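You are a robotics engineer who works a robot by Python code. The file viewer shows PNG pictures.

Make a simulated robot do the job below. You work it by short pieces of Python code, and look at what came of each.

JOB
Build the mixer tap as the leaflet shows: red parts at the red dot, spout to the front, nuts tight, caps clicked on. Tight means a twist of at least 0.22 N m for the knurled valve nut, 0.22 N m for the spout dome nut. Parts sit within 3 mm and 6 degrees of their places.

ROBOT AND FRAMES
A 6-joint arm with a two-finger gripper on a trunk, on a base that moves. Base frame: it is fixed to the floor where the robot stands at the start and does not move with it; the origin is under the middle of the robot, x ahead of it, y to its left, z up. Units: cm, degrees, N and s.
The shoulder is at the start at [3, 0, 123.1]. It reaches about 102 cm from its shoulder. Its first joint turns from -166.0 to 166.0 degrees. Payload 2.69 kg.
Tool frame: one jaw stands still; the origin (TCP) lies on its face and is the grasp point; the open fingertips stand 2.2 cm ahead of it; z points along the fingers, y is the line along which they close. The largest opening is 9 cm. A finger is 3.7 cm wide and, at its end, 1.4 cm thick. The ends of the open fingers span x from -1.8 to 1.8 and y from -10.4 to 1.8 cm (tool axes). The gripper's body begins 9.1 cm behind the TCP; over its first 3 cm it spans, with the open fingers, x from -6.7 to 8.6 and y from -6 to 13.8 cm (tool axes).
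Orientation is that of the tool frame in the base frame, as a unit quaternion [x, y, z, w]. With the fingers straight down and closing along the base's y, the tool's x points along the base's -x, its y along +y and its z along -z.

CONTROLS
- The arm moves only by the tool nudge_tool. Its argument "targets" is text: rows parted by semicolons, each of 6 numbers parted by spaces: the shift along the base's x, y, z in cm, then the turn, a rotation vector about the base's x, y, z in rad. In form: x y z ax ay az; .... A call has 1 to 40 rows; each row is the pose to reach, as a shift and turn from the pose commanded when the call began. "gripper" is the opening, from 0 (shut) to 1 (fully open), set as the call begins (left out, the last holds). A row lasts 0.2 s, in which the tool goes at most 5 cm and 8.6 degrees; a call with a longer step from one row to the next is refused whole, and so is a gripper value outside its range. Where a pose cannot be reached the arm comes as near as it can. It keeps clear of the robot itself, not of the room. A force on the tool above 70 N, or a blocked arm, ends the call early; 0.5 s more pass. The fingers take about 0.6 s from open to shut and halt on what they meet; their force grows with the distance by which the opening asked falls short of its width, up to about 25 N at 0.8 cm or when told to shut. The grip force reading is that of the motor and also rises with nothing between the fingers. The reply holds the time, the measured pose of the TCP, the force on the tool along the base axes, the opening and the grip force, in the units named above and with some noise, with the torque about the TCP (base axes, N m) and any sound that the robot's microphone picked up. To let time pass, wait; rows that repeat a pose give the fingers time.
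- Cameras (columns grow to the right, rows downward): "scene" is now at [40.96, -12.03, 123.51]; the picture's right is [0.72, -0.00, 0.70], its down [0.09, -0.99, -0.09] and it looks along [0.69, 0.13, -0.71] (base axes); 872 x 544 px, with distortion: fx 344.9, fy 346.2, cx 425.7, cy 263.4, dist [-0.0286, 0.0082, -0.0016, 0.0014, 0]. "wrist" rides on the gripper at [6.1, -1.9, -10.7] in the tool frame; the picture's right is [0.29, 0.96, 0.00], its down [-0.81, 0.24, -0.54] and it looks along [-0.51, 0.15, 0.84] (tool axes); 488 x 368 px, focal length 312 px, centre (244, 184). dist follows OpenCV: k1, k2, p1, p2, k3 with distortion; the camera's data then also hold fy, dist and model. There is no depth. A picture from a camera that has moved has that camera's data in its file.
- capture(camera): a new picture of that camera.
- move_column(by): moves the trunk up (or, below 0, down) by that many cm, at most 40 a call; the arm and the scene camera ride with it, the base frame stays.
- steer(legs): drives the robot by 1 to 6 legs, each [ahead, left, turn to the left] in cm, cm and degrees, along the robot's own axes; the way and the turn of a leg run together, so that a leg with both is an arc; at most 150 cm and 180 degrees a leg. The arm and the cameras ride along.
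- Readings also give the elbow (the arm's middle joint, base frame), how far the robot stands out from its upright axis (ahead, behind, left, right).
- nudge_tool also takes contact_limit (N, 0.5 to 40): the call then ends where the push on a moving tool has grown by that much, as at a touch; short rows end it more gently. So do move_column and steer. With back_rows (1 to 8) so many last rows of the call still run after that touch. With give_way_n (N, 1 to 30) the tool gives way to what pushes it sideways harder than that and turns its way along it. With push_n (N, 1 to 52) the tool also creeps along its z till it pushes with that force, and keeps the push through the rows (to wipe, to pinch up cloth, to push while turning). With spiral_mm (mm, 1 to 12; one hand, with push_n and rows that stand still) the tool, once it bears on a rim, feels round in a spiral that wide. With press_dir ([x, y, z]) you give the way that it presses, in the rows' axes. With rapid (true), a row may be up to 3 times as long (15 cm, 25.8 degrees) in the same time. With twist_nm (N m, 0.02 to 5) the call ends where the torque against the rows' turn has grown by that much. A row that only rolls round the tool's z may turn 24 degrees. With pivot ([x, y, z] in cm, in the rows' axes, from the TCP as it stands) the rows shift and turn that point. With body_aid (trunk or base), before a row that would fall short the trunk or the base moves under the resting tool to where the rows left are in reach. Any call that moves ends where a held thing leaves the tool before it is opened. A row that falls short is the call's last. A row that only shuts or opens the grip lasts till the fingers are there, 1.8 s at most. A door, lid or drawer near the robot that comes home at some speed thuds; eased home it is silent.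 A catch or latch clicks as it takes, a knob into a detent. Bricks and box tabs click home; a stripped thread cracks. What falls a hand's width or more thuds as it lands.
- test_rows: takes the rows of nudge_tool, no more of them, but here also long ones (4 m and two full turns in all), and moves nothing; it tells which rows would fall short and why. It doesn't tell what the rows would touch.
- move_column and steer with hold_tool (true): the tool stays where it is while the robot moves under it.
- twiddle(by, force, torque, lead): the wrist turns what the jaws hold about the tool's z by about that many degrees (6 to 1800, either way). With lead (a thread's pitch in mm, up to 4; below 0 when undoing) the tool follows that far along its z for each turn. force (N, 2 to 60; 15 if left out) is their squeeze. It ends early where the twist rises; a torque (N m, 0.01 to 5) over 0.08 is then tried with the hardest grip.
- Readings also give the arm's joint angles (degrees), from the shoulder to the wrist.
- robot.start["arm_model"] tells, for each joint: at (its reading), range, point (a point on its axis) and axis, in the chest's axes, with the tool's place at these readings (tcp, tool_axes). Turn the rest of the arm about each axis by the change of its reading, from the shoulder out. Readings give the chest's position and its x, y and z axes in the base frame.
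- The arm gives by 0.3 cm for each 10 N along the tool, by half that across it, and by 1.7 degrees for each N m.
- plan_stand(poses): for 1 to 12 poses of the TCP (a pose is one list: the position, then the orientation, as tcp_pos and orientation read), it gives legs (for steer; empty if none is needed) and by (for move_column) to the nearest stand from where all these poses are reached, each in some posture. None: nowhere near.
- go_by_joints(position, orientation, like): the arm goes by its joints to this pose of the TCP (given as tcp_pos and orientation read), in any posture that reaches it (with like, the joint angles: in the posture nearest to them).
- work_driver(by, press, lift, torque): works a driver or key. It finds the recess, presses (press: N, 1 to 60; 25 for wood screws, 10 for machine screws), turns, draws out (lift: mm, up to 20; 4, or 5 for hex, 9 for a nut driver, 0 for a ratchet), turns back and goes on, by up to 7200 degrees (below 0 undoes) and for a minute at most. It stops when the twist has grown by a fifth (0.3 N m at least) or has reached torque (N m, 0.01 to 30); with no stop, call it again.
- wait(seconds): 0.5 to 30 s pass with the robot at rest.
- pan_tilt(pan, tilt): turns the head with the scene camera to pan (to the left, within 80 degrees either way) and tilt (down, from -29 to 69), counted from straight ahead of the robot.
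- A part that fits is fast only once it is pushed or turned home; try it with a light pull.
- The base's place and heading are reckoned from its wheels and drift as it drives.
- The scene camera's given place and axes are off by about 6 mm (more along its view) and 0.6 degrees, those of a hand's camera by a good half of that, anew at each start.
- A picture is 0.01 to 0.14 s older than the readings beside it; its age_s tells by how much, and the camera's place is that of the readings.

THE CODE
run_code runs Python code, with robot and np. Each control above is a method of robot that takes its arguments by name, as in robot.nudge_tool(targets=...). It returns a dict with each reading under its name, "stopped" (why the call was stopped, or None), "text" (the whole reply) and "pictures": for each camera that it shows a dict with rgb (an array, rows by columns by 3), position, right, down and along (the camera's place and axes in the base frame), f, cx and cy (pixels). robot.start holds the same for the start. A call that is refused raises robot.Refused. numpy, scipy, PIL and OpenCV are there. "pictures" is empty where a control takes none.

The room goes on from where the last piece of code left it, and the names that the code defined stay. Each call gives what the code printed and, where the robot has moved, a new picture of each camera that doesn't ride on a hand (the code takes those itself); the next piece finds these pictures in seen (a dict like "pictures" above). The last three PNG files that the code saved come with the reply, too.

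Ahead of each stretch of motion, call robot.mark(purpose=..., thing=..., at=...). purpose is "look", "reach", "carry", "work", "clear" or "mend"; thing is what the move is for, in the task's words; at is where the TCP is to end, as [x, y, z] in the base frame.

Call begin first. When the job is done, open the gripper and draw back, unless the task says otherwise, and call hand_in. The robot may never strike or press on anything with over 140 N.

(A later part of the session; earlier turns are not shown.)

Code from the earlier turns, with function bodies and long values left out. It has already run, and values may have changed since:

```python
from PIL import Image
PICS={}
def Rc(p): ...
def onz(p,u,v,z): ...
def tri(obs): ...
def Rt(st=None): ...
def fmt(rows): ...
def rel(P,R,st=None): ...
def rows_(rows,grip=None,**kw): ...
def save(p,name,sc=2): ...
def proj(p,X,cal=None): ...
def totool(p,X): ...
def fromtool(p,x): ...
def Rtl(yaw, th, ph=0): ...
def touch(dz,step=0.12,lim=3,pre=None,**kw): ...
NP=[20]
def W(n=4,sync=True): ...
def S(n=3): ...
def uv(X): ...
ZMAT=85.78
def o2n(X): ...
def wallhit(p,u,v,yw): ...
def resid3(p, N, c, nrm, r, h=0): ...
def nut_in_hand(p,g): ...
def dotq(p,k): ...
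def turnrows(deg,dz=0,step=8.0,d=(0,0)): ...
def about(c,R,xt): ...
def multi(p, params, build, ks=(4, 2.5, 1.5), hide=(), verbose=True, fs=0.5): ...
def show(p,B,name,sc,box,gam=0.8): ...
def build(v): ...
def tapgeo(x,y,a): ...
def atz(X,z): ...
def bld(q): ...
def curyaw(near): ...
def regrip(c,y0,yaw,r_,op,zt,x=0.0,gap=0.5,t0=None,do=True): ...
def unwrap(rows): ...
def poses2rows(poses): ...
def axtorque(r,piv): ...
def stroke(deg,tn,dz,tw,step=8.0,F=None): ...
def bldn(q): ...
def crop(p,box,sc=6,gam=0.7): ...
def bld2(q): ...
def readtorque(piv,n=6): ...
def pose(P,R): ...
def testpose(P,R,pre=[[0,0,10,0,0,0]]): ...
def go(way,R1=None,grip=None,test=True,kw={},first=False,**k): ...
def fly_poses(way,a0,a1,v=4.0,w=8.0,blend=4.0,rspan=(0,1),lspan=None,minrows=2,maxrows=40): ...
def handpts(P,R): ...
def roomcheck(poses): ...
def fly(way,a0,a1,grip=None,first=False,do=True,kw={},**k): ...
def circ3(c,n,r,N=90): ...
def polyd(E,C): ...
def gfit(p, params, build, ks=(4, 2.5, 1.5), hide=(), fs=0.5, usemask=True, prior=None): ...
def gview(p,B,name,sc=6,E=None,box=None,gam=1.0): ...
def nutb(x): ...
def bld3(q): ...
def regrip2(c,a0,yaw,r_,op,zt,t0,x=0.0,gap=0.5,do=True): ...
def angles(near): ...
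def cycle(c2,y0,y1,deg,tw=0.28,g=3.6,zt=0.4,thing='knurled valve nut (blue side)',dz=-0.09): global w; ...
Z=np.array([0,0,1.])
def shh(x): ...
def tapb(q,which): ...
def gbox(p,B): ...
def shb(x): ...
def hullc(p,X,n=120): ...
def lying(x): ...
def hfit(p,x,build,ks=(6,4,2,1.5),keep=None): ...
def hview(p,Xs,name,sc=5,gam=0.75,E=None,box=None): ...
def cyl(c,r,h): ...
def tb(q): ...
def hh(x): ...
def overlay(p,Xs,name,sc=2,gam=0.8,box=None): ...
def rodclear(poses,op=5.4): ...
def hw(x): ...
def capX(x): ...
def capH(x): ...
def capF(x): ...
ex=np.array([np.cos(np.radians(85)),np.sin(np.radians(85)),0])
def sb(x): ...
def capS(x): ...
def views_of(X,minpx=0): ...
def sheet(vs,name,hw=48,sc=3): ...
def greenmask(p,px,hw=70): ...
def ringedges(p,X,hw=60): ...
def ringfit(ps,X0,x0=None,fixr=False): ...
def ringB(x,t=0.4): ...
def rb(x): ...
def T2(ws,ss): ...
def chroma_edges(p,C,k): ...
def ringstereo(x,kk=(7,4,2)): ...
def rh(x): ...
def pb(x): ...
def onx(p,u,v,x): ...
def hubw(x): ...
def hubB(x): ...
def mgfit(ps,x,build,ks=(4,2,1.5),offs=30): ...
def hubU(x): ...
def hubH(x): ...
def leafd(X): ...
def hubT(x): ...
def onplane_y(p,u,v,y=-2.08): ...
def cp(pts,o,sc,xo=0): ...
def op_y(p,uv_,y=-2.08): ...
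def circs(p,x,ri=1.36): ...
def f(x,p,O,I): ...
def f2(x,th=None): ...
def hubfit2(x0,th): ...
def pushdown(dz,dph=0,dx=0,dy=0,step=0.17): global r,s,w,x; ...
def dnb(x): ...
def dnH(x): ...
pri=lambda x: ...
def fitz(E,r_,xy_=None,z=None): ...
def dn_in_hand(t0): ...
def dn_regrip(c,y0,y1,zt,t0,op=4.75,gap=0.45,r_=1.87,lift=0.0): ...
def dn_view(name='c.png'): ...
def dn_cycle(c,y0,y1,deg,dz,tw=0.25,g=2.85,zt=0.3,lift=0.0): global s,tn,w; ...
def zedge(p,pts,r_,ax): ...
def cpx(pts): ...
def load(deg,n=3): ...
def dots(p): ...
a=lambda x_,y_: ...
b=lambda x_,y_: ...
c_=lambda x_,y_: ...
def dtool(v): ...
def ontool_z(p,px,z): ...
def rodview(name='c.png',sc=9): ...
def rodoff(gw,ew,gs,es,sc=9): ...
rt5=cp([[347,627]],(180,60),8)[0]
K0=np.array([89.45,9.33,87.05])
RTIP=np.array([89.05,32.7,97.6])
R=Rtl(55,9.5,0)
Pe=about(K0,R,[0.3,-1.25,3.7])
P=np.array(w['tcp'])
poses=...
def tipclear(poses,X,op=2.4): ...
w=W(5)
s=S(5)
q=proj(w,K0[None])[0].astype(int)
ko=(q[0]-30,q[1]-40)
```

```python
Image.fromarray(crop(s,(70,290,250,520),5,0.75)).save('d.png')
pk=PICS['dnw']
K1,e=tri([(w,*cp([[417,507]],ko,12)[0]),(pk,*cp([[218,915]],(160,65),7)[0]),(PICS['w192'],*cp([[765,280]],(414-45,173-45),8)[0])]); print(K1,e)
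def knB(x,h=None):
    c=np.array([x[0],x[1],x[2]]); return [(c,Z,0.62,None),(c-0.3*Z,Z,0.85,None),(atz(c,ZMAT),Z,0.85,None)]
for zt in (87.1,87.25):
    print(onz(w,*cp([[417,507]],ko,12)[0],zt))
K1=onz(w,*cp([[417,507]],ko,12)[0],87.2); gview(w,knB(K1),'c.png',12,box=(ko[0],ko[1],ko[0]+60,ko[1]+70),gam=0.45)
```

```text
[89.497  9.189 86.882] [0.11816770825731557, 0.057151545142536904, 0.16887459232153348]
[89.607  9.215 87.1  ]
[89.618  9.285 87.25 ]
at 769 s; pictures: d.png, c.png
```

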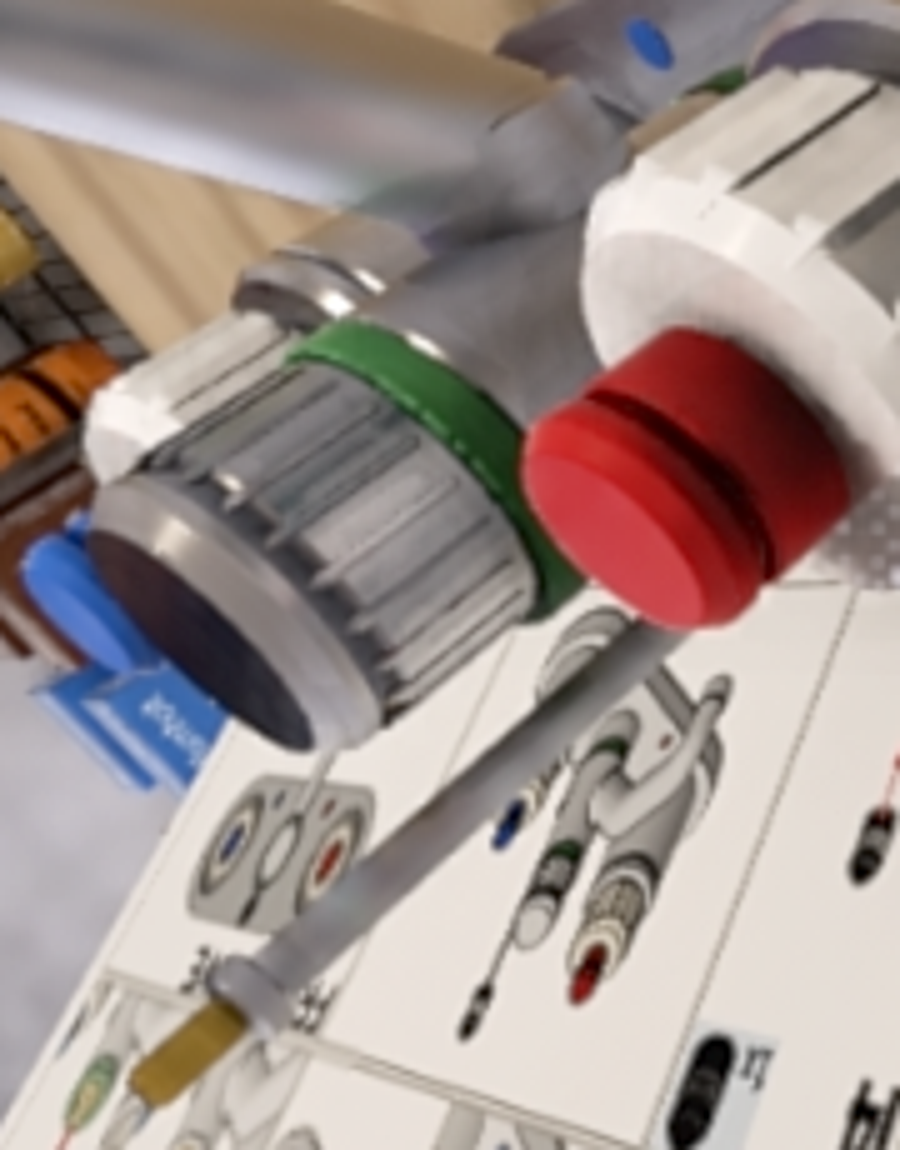

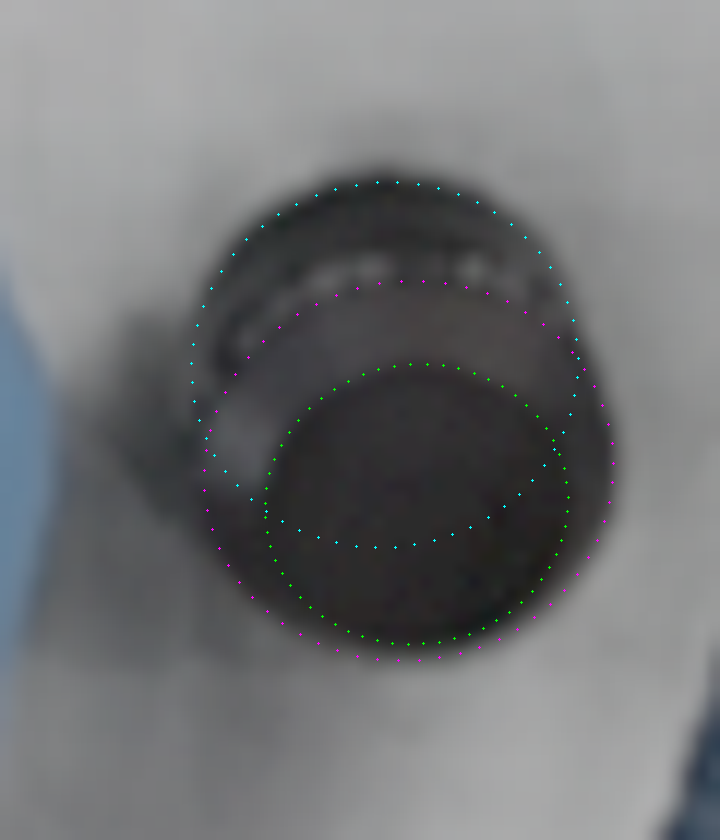

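```python
K1=onz(w,*cp([[417,507]],ko,12)[0],87.22); R=Rtl(55,9.5,0); Pt=about(K1,R,[0.0,-1.2,0.62]); print(Pt)
pre=[rel(atz(Pt,z),R) for z in (90.5,89.7,89.0,88.5)]
r=touch(0.8,0.09,2.0,pre=pre,grip=2.85)
w=W(4); s=S()
def knH(x):
    n=np.array([x[3],x[4],1.0]); n/=np.linalg.norm(n); c=fromtool(w,x[:3]); return [(c,n,0.62,(180,70)),(c-0.3*n,n,0.85,[(100,25),(-100,25)]),(c-1.44*n,n,0.85,(0,65))]
t0=totool(w,K1); print(t0)
tk=gfit(w,np.r_[t0,0,0],knH,ks=(3,2,1.5),prior=lambda x:np.array([x[3]*1000,x[4]*1000,(x[2]-t0[2])*30])); gview(w,knH(tk),'c.png',10,gfit.E,gam=0.45)
```

```text
[90.501  8.651 88.03 ]
t 771.3 tcp [90.46, 8.51, 88.28] yaw 55.0 zax [ 7.7 -5.8] F [-0.5, 1.0, 0.6] M [0.05, 0.0, 0.0] open 2.82 gf 0.0 j7 -79.2 STOP stopped in row 10: the force on the tool changed by as much as was ask 
[ 0.102 -1.143  0.749]
gfit [ 0.245 -1.252  0.355  0.    -0.   ] [25, 5, 33] med 0.1
at 771 s; pictures: scene, c.png
```

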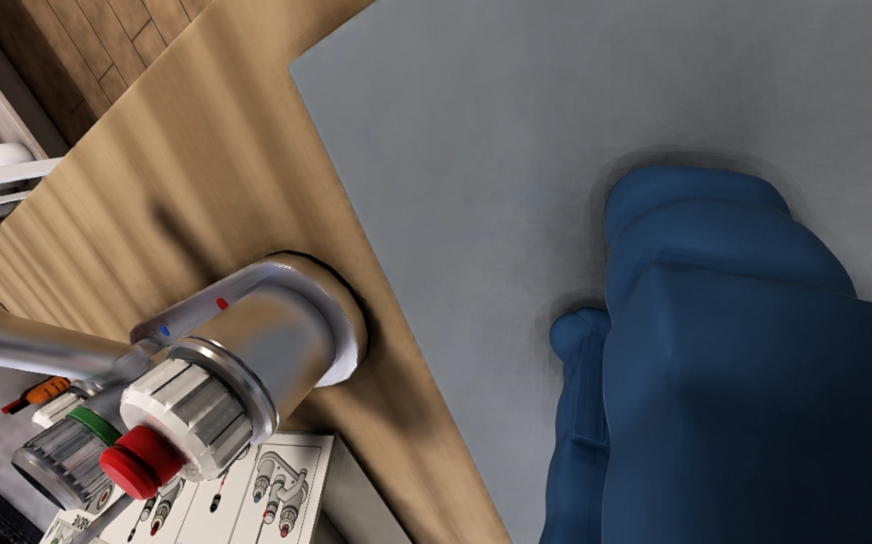

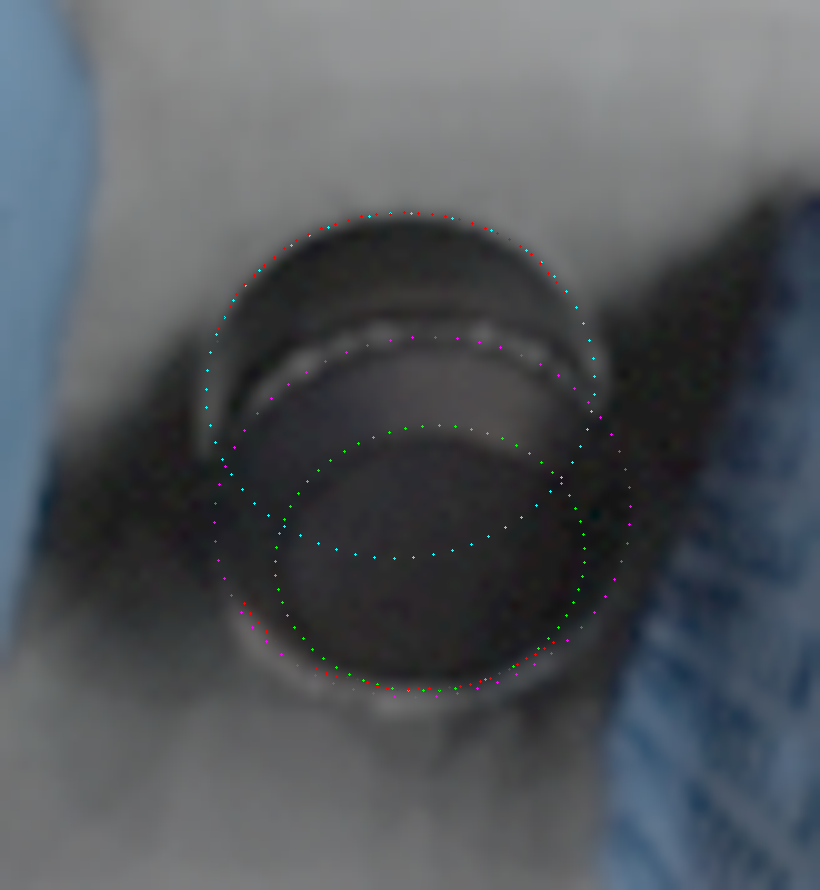

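```python
d=Rt().apply([0.05,-0.22,0]); d[2]=0.02
r=rows_([list(d)]*3,grip=1.15)
robot.mark(purpose='carry',thing='black knob',at=[89.9,32.6,99.0])
r=rows_([[0,0,0.3],[0,0,0.9],[0,0,1.5],[0,0,1.8]])
w=W(5); s=S()
def knF(x,z): return knH([x[0],x[1],z,x[2],x[3]])
k4=gfit(w,[0.03,-1.0,0,0],lambda x:knF(x,0.68),ks=(3,2,1.5),prior=lambda x:np.array([x[2]*3,x[3]*3])); gview(w,knF(k4,0.68),'c.png',10,gfit.E,gam=0.45)
```

```text
t 772.1 tcp [90.2, 8.72, 88.17] yaw 55.0 zax [ 7.9 -5.7] F [0.2, -0.4, 0.6] M [0.02, -0.02, 0.04] open 1.64 gf 15.1 j7 -79.1  {'mean force': [0.19, 0.17, 0.28]}
t 773.2 tcp [90.23, 8.81, 89.81] yaw 55.0 zax [ 7.9 -5.7] F [0.2, 0.5, -0.5] M [-0.02, 0.02, -0.02] open 1.64 gf 15.0 j7 -78.1  
gfit [-0.083 -0.8    0.    -0.198] [29, 3, 17] med 0.14
at 773 s; pictures: scene, c.png
```

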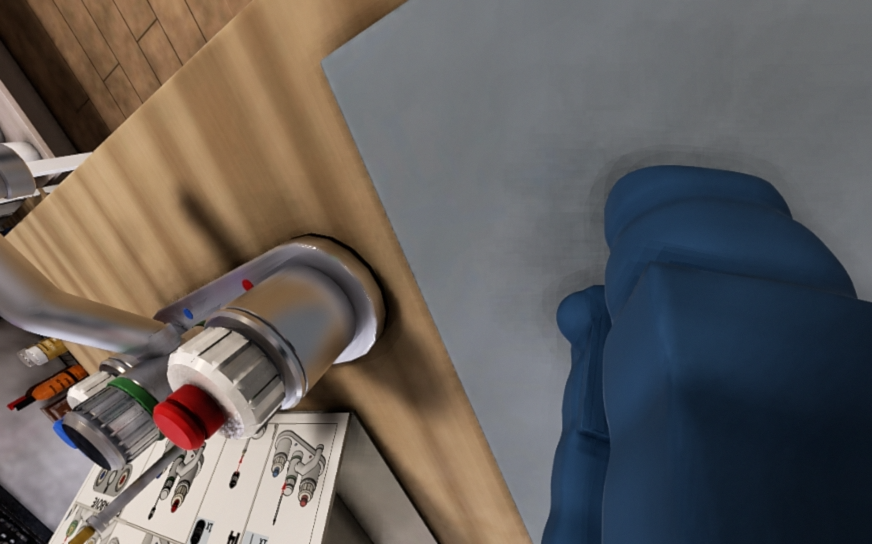

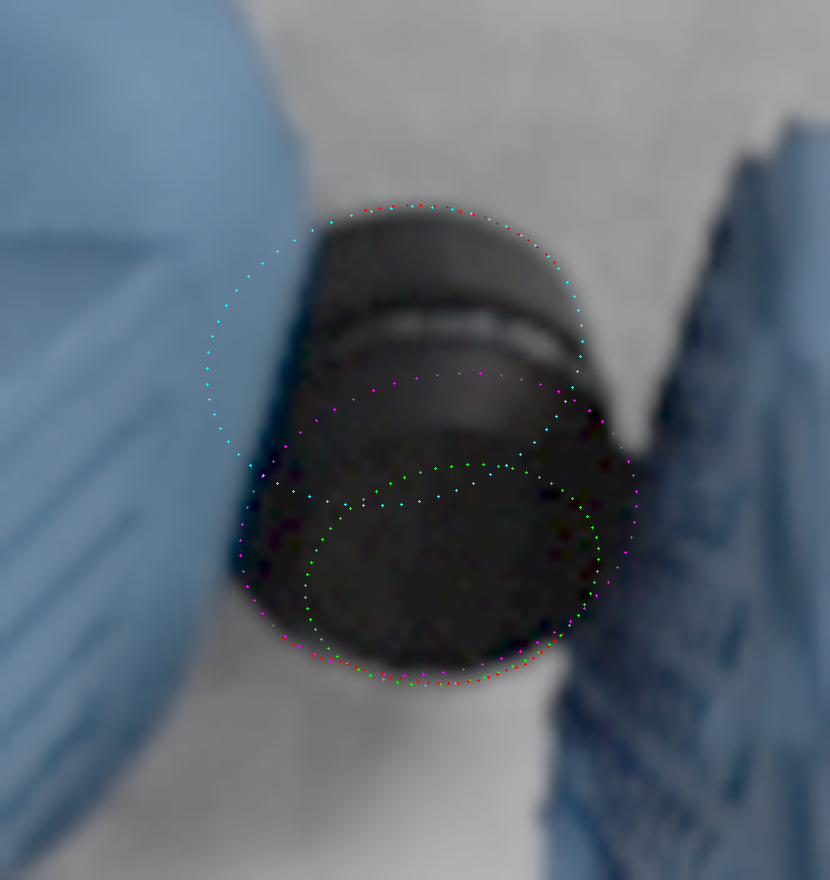

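```python
wm=PICS['w%d'%(NP[0]-1)]; PICS['kn_mat']=wm; PICS['kn_hand']=w
def knG(x):
    c=np.array([x[0],x[1],ZMAT]); return [(c+x[2]*Z,Z,x[4],(180,60)),(c+(x[2]-0.3)*Z,Z,x[3],[(115,15),(-115,15)]),(c,Z,x[3],(0,70))]
for p in (PICS['knw'],wm,PICS['dnw']):
    g=gfit(p,[89.6,9.25,1.5,0.85,0.63] if p is not PICS['dnw'] else [89.5,9.33,1.5,0.85,0.63],knG,ks=(3,2,1.5),prior=lambda x:np.array([(x[4]-x[3]+0.22)*100]),usemask=False); print(totool(p,[g[0],g[1],ZMAT]))
    if p is wm: gm=g; gview(p,knG(g),'d.png',10,gfit.E,gam=0.45)
Eb=cp([(345,217),(380,208),(420,205),(460,210),(500,223),(535,245),(560,272),(577,305)],(0,0),10)
box=proj(w,np.concatenate([circ3(*b[:3],N=120) for b in knF(k4,0.68)])); o_=(int(box[:,0].min()-20),int(box[:,1].min()-20))
kb=gfit(w,[0.0,-1.05],lambda x:[(fromtool(w,[x[0],x[1],2.2]),Z,gm[3],(-22,45))],ks=(2.5,1.5,1),usemask=False); E1=gfit.E
kt=gfit(w,[0.05,-0.85],lambda x:[(fromtool(w,[x[0],x[1],2.2-gm[2]+0.3]),Z,gm[3],[(135,18),(-135,18)])],ks=(2.5,1.5,1),usemask=False)
Bk=[(fromtool(w,[kb[0],kb[1],2.2]),Z,gm[3],None),(fromtool(w,[kt[0],kt[1],2.2-gm[2]+0.3]),Z,gm[3],None)]; gview(w,Bk,'c.png',10,np.r_[E1,gfit.E],gam=0.45); print(Bk[1][0]-Bk[0][0])
```

```text
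gfit [89.621  9.264  1.303  0.904  0.787] [30, 15, 35] med 0.12
[ 0.296 -1.41   5.07 ]
gfit [89.505  9.296  1.352  0.876  0.729] [27, 5, 34] med 0.13
[ 0.065 -1.49   2.151]
gfit [89.452  9.382  1.485  0.876  0.658] [30, 15, 35] med 0.12
[-4.394 -1.876  5.716]
gfit [-0.002 -1.117] [22] med 0.0
gfit [-0.053 -0.91 ] [11] med 0.33
[-0.006 -0.053  1.072]
at 773 s; pictures: d.png, c.png
```

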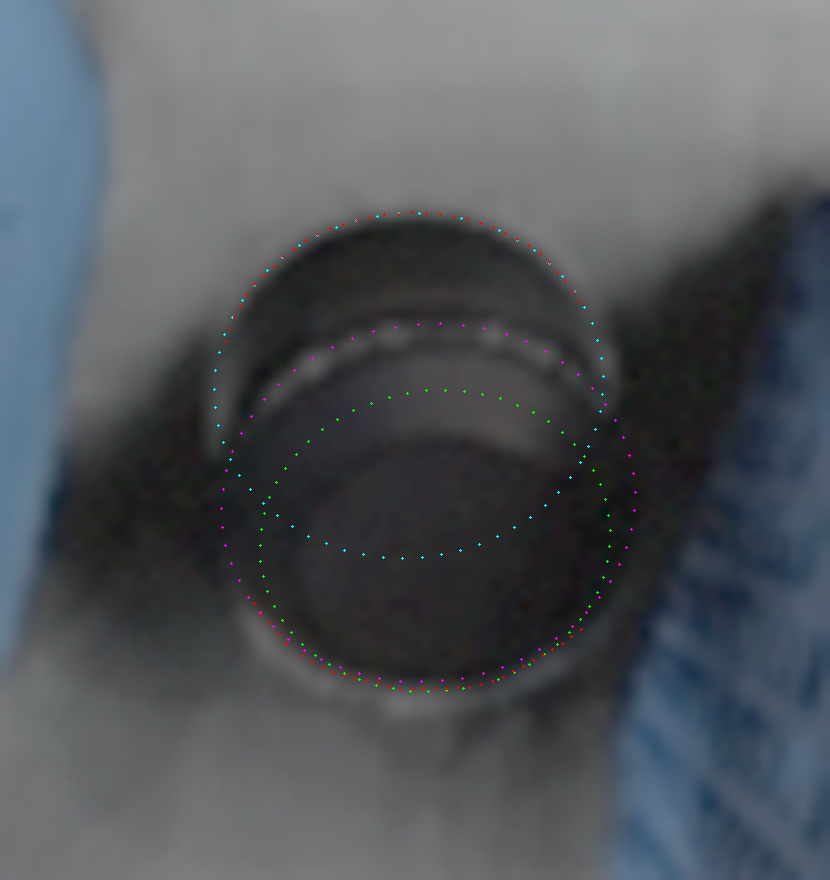

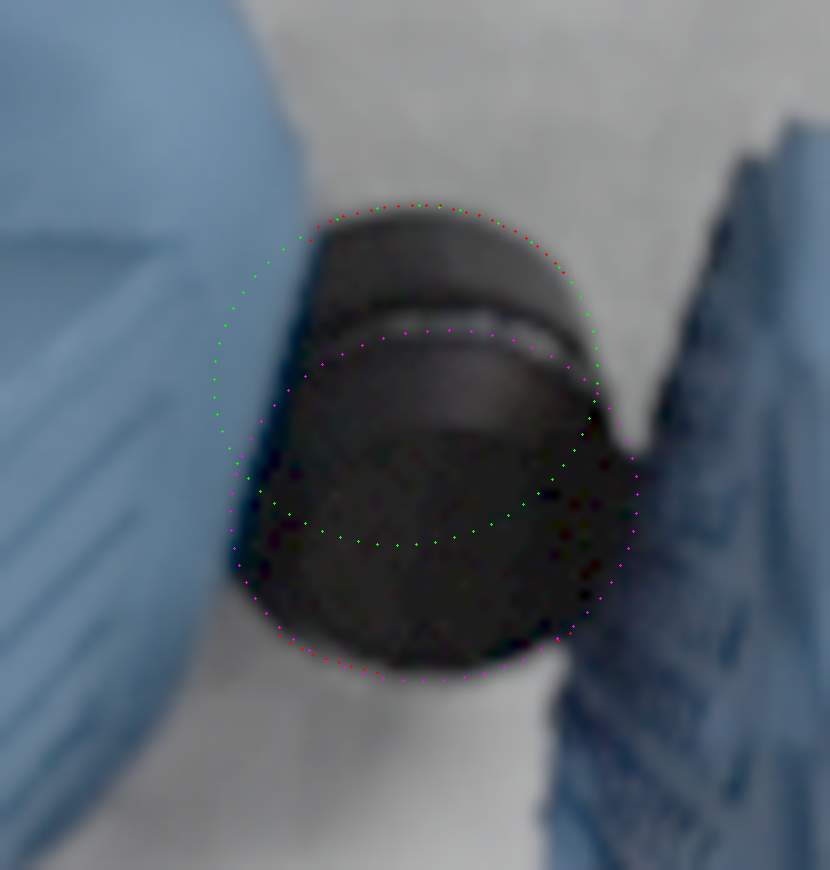

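```python
kbt=np.array([0.0,-1.12,2.18]); R=Rtl(85,9.5,0); P=np.array(w['tcp'])
Pe=about(atz(RTIP-2.4*ex,98.5),R,kbt); print(Pe)
r=fly([atz(P+[0,2.0,0],99.0),atz(Pe-[0,3,0],101.0),Pe],(55,9.5,0),(85,9.5,0),v=2.4,blend=3.5,rspan=(0.1,0.85))
w=W(6); s=S(6); PICS['kn_p_w']=w; PICS['kn_p_s']=s
a=proj(w,RTIP[None])[0].astype(int); b=proj(s,RTIP[None])[0].astype(int); oa=(a[0]-30,a[1]-45); ob=(b[0]-30,b[1]-45)
Image.fromarray(np.concatenate([crop(w,(oa[0],oa[1],oa[0]+60,oa[1]+75),11,0.7),crop(s,(ob[0],ob[1],ob[0]+60,ob[1]+75),11,0.7)],1)).save('c.png'); save(w,'d.png',2)
```

```text
[ 89.583  30.244 100.835]
15 rows; wall, leaflet (np.float64(26.7), np.float64(8.8)) 
t 777.3 tcp [89.68, 30.11, 100.69] yaw 84.9 zax [ 9.7 -1. ] F [0.1, -0.5, -1.1] M [0.0, -0.03, -0.03] open 1.64 gf 14.9 j7 -113.6
at 777 s; pictures: scene, c.png, d.png
```

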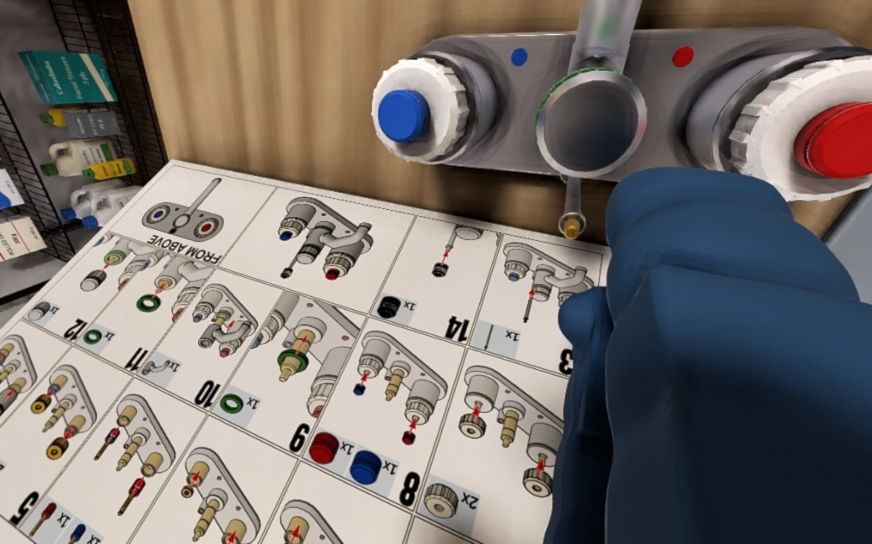

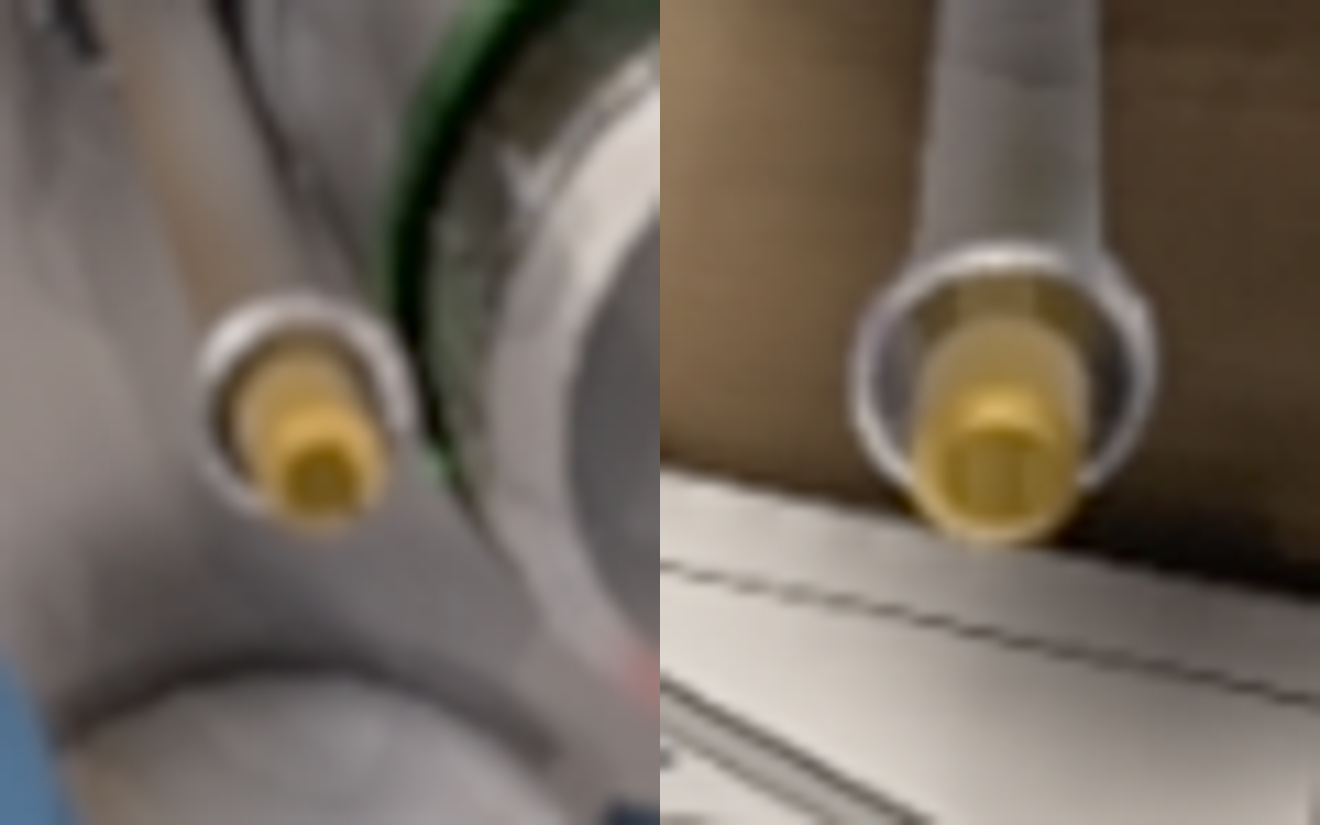

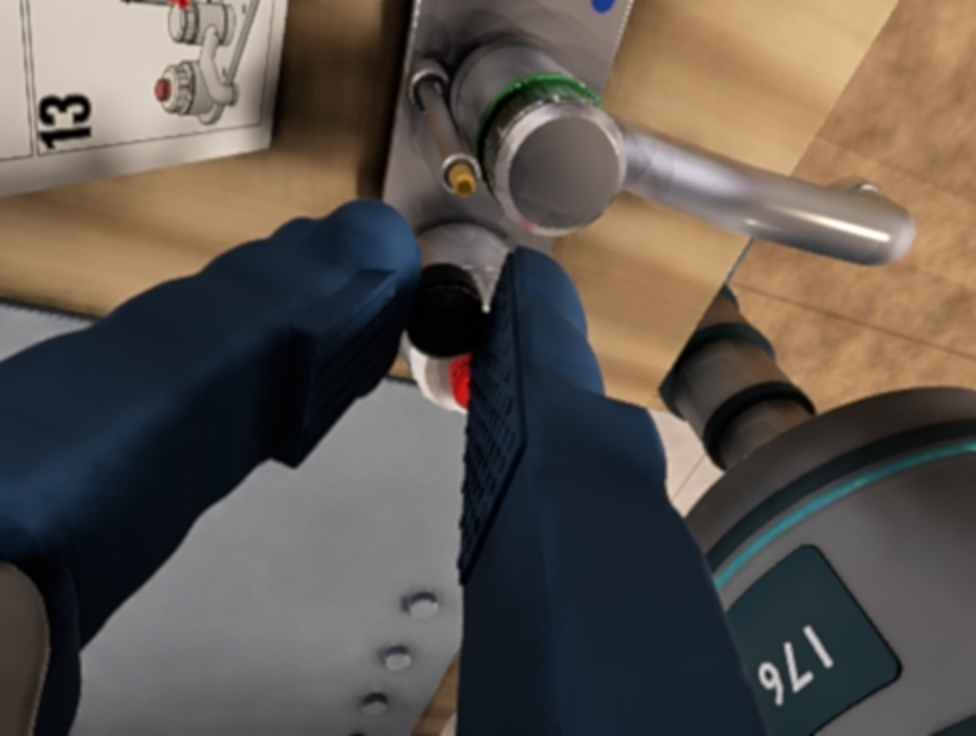

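```python
pa=cp([[321,478]],oa,11)[0]; pb_=cp([[996,474]],ob,11,660)[0]
X1,e=tri([(w,*pa),(s,*pb_)]); print('stereo',X1,e)
X2,e=tri([(w,*pa),(PICS['rod5w'],*rt5)]); print('two wrist views',X2,e)
for z in (97.4,97.55,97.7): X=onz(w,*pa,z); print(X,totool(w,X))
kb2=gfit(w,[0.0,-1.12],lambda x:[(fromtool(w,[x[0],x[1],2.18]),Z,gm[3],(-15,40))],ks=(2.5,1.5,1),usemask=False); gview(w,[(fromtool(w,[kb2[0],kb2[1],2.18]),Z,gm[3],None)],'c.png',10,gfit.E,gam=0.45)
print('guide',onz(w,429/2,84/2,88.52))
```

```text
stereo [89.025 32.704 97.302] [0.011864847895270392, 0.011864847895256358]
two wrist views [89.052 32.729 97.493] [0.06985020079543153, 0.06985020079542649]
[89.001 32.724 97.4  ] [ 2.33  -1.256  3.106]
[88.973 32.771 97.55 ] [ 2.374 -1.263  2.953]
[88.944 32.819 97.7  ] [ 2.418 -1.27   2.799]
gfit [-0.   -1.12] [20] med 0.11
guide [88.931 33.103 88.52 ]
at 777 s; pictures: c.png
```

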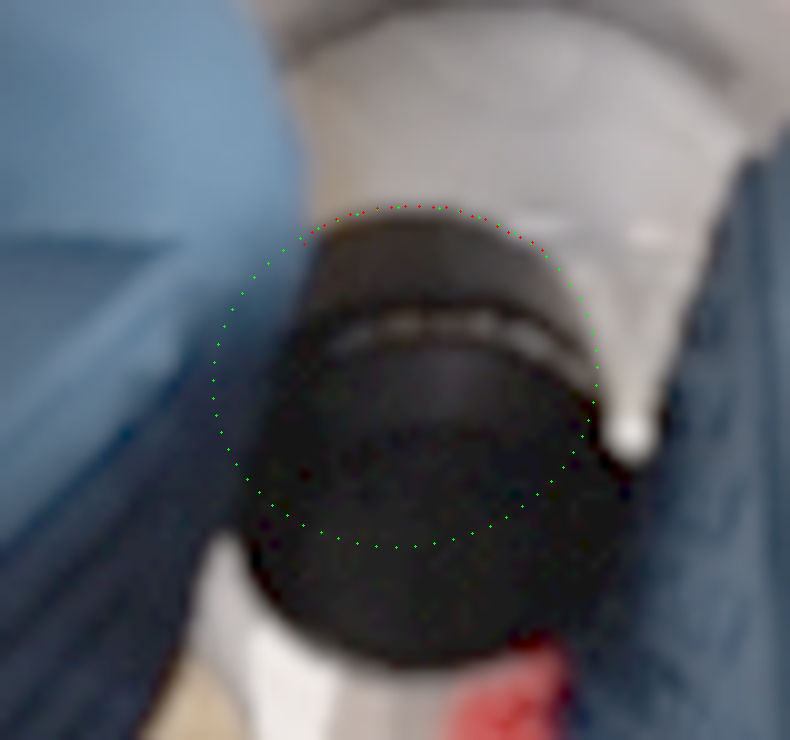

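```python
kbt=np.array([0.02,-1.12,2.18]); RTIP=onz(w,*pa,97.52); D=RTIP-fromtool(w,kbt); print(D)
rows=[[D[0]*f_,D[1]*f_,(D[2]+0.2)*g_] for f_,g_ in [(0.15,0),(0.5,0.1),(0.85,0.35),(1,0.7),(1,1)]]
r=rows_(rows)
w=W(6); s=S(3); print(fromtool(w,kbt))
def knview(name='c.png'):
    c=fromtool(w,kbt); B=[(c,Z,0.86,None),(atz(c,96.67),Z,0.43,None),(atz(c,94.0),Z,0.27,None),(atz(c,88.52),Z,0.74,None)]
    gview(w,B,name,10,gam=0.55,box=(180,70,260,190))
knview()
```

```text
[ 0.201  2.334 -0.823]
t 778.7 tcp [89.89, 32.51, 100.06] yaw 84.9 zax [ 9.7 -1. ] F [-0.2, 0.0, 0.5] M [-0.02, 0.01, -0.02] open 1.64 gf 14.6 j7 -115.6  
[89.182 32.811 97.781]
at 779 s; pictures: scene, c.png
```

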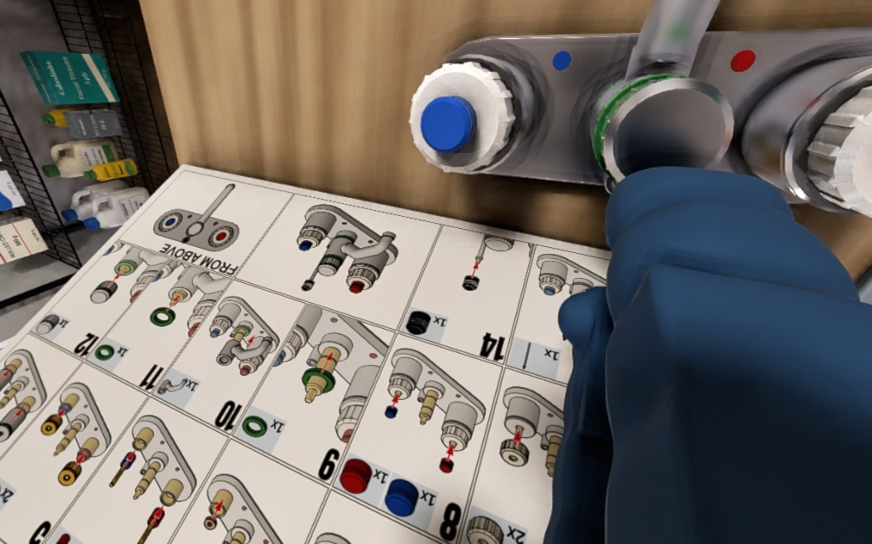

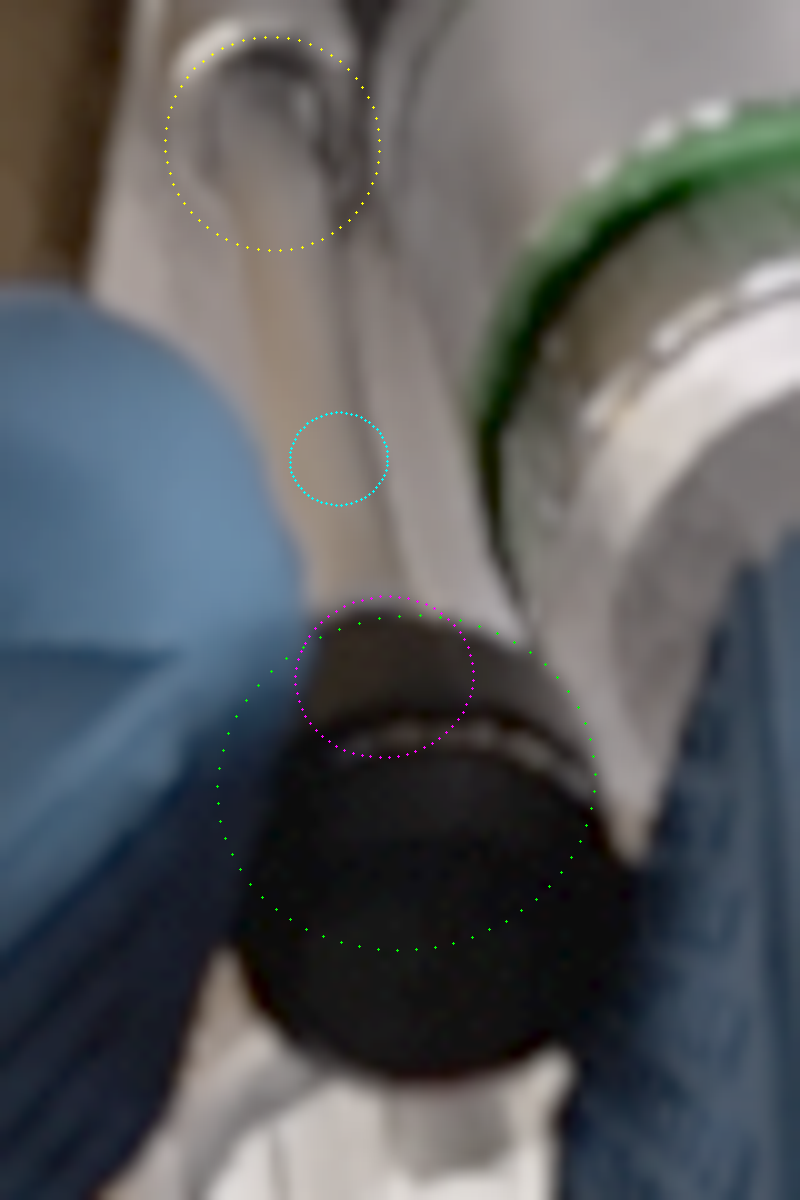

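```python
w1=PICS['kn_p_w']
def ref(p,x0):
    a=gfit(p,x0,lambda x:[(np.array([x[0],x[1],95.05]),Z,1.535,(-20,75))],ks=(3,2,1.2)); E=gfit.E
    return a,E
a1,E1=ref(w1,[92.05,32.75]); a2,E2=ref(w,[92.15,32.75])
gview(w1,[(atz(a1,95.05),Z,1.535,None)],'c.png',6,E1); gview(w,[(atz(a2,95.05),Z,1.535,None)],'d.png',6,E2)
tipnow=RTIP[:2]+(a2-a1); print(tipnow,fromtool(w,kbt),tipnow-fromtool(w,kbt)[:2])
```

```text
gfit [92.052 32.626] [33] med 0.23
gfit [92.133 32.662] [37] med 0.29
[89.06  32.798] [89.182 32.811 97.781] [-0.122 -0.013]
at 779 s; pictures: c.png, d.png
```

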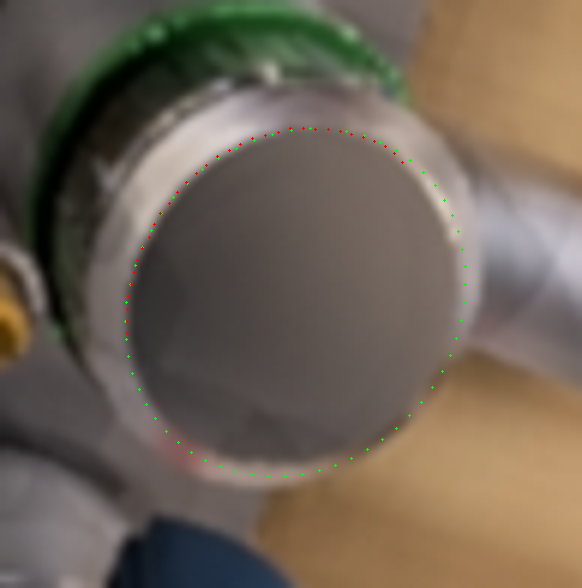

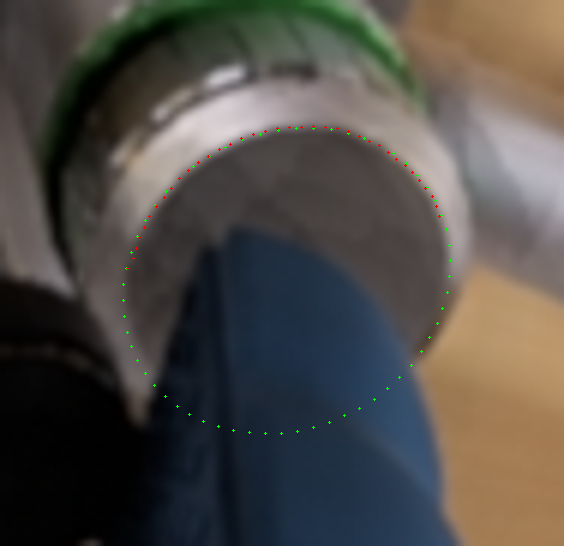

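```python
rows=[[-0.09,0,-z] for z in np.arange(0.08,1.5,0.1)]
r=rows_(rows,contact_limit=3.0)
w=W(6); s=S(3); print(fromtool(w,kbt)); knview()
```

```text
t 781.6 tcp [89.89, 32.59, 99.1] yaw 84.9 zax [ 9.6 -1. ] F [0.4, 0.7, 1.0] M [0.0, 0.03, 0.01] open 1.64 gf 14.8 j7 -115.4 STOP stopped in row 12: the force on the tool changed by as much as was ask {'heard': 'snap'}
[89.023 32.63  96.942]
at 782 s; pictures: scene, c.png
```

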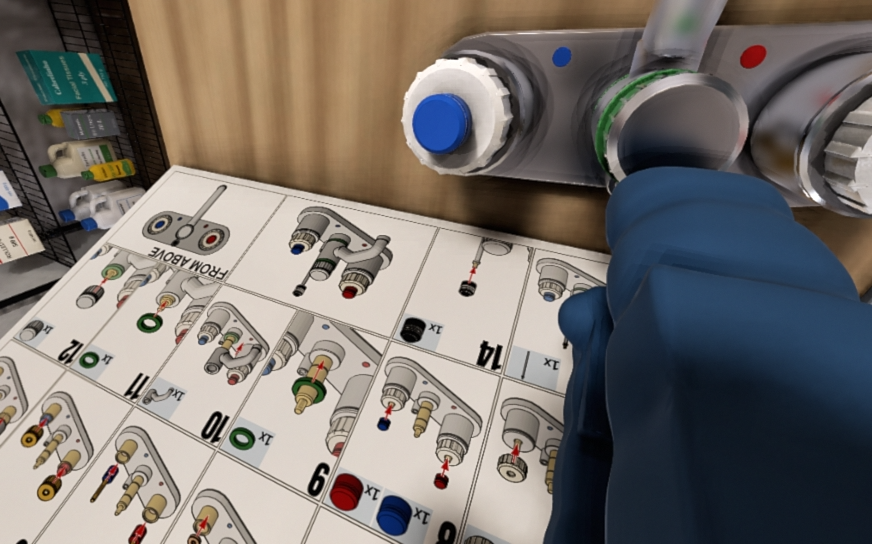

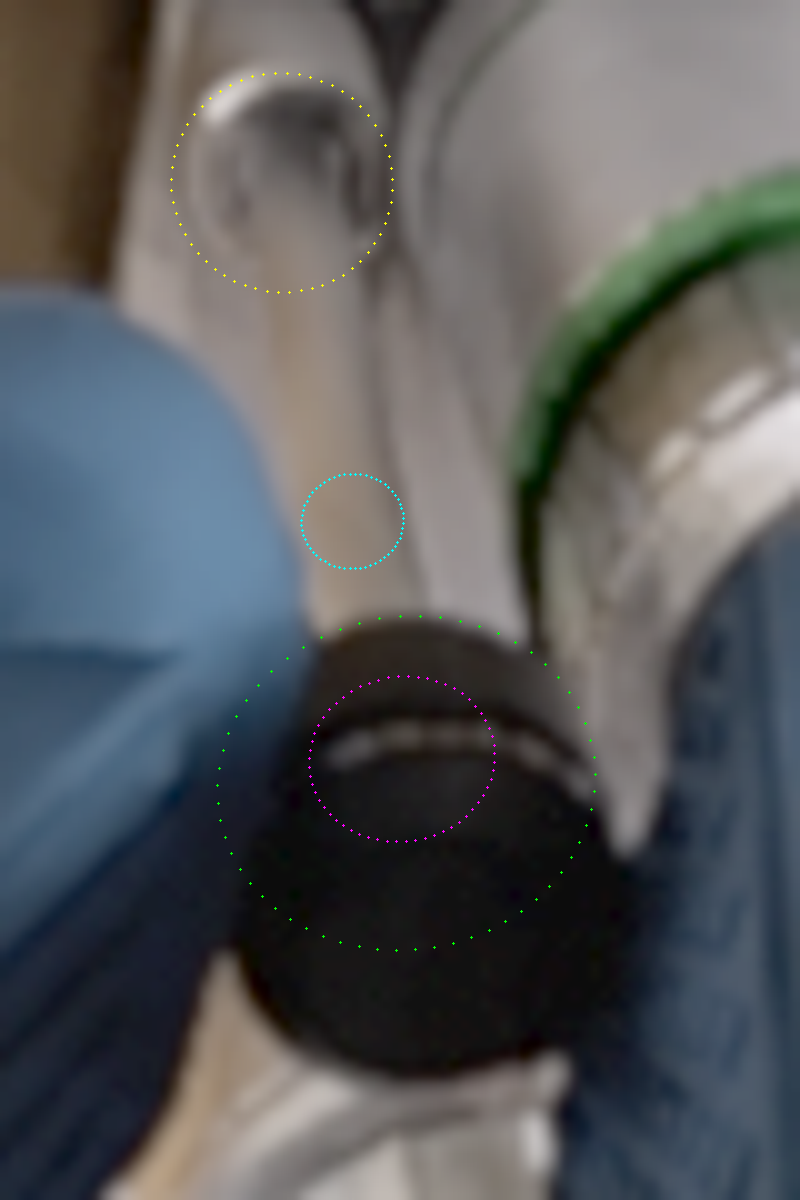

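```python
robot.mark(purpose='work',thing='black knob',at=[89.89,32.55,98.95])
z0=w['tcp'][2]
r=rows_([[0,0,-0.08],[0,0,-0.16],[0,0,-0.22],[0,0,-0.22],[0,0,-0.22]])
w=W(6); print(z0,w['tcp'],fromtool(w,kbt)); knview()
```

```text
t 782.6 tcp [89.86, 32.56, 99.1] yaw 84.9 zax [ 9.6 -1. ] F [0.7, 0.0, 6.2] M [0.01, 0.02, 0.02] open 1.64 gf 14.4 j7 -115.3  {'mean force': [0.28, 0.04, 6.26]}
99.28012455015183 [89.737 32.527 99.272] [89.004 32.603 96.934]
at 783 s; pictures: scene, c.png
```

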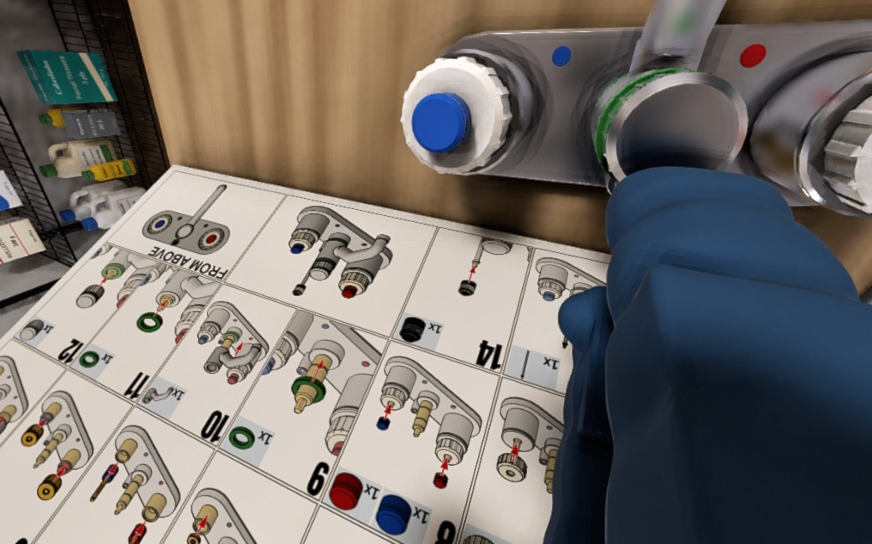

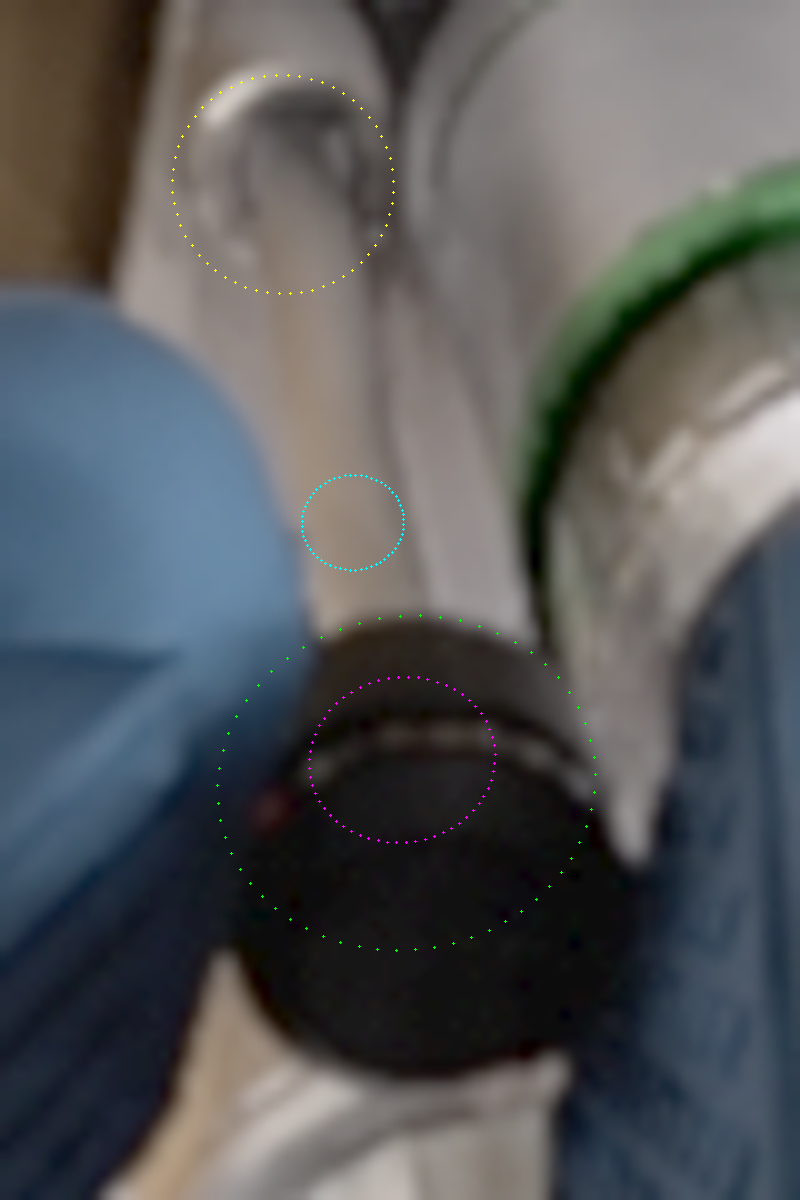

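```python
d=Rt().apply([0,0.45,0]); d[2]=0; P=np.array(w['tcp'])
robot.mark(purpose='clear',thing='black knob',at=[float(P[0]+0.5),float(P[1]-2.5),float(P[2]+4.5)])
r=rows_([[0,0,0.15],[d[0]*0.5,d[1]*0.5,0.25],[d[0],d[1],0.6],[d[0],d[1],1.6],[d[0],d[1]-0.2,2.8],[d[0],d[1]-1.2,3.9],[d[0],d[1]-2.5,4.5]],grip=3.2)
w=W(6); s=S(6); PICS['fin_w']=w; PICS['fin_s']=s; save(w,'c.png',2); save(s,'d.png',2)
```

```text
t 784.5 tcp [90.28, 29.91, 103.51] yaw 84.9 zax [ 9.6 -1. ] F [-0.2, -0.6, 0.8] M [0.01, -0.01, -0.01] open 3.26 gf 0.1 j7 -114.2
at 784 s; pictures: scene, c.png, d.png
```

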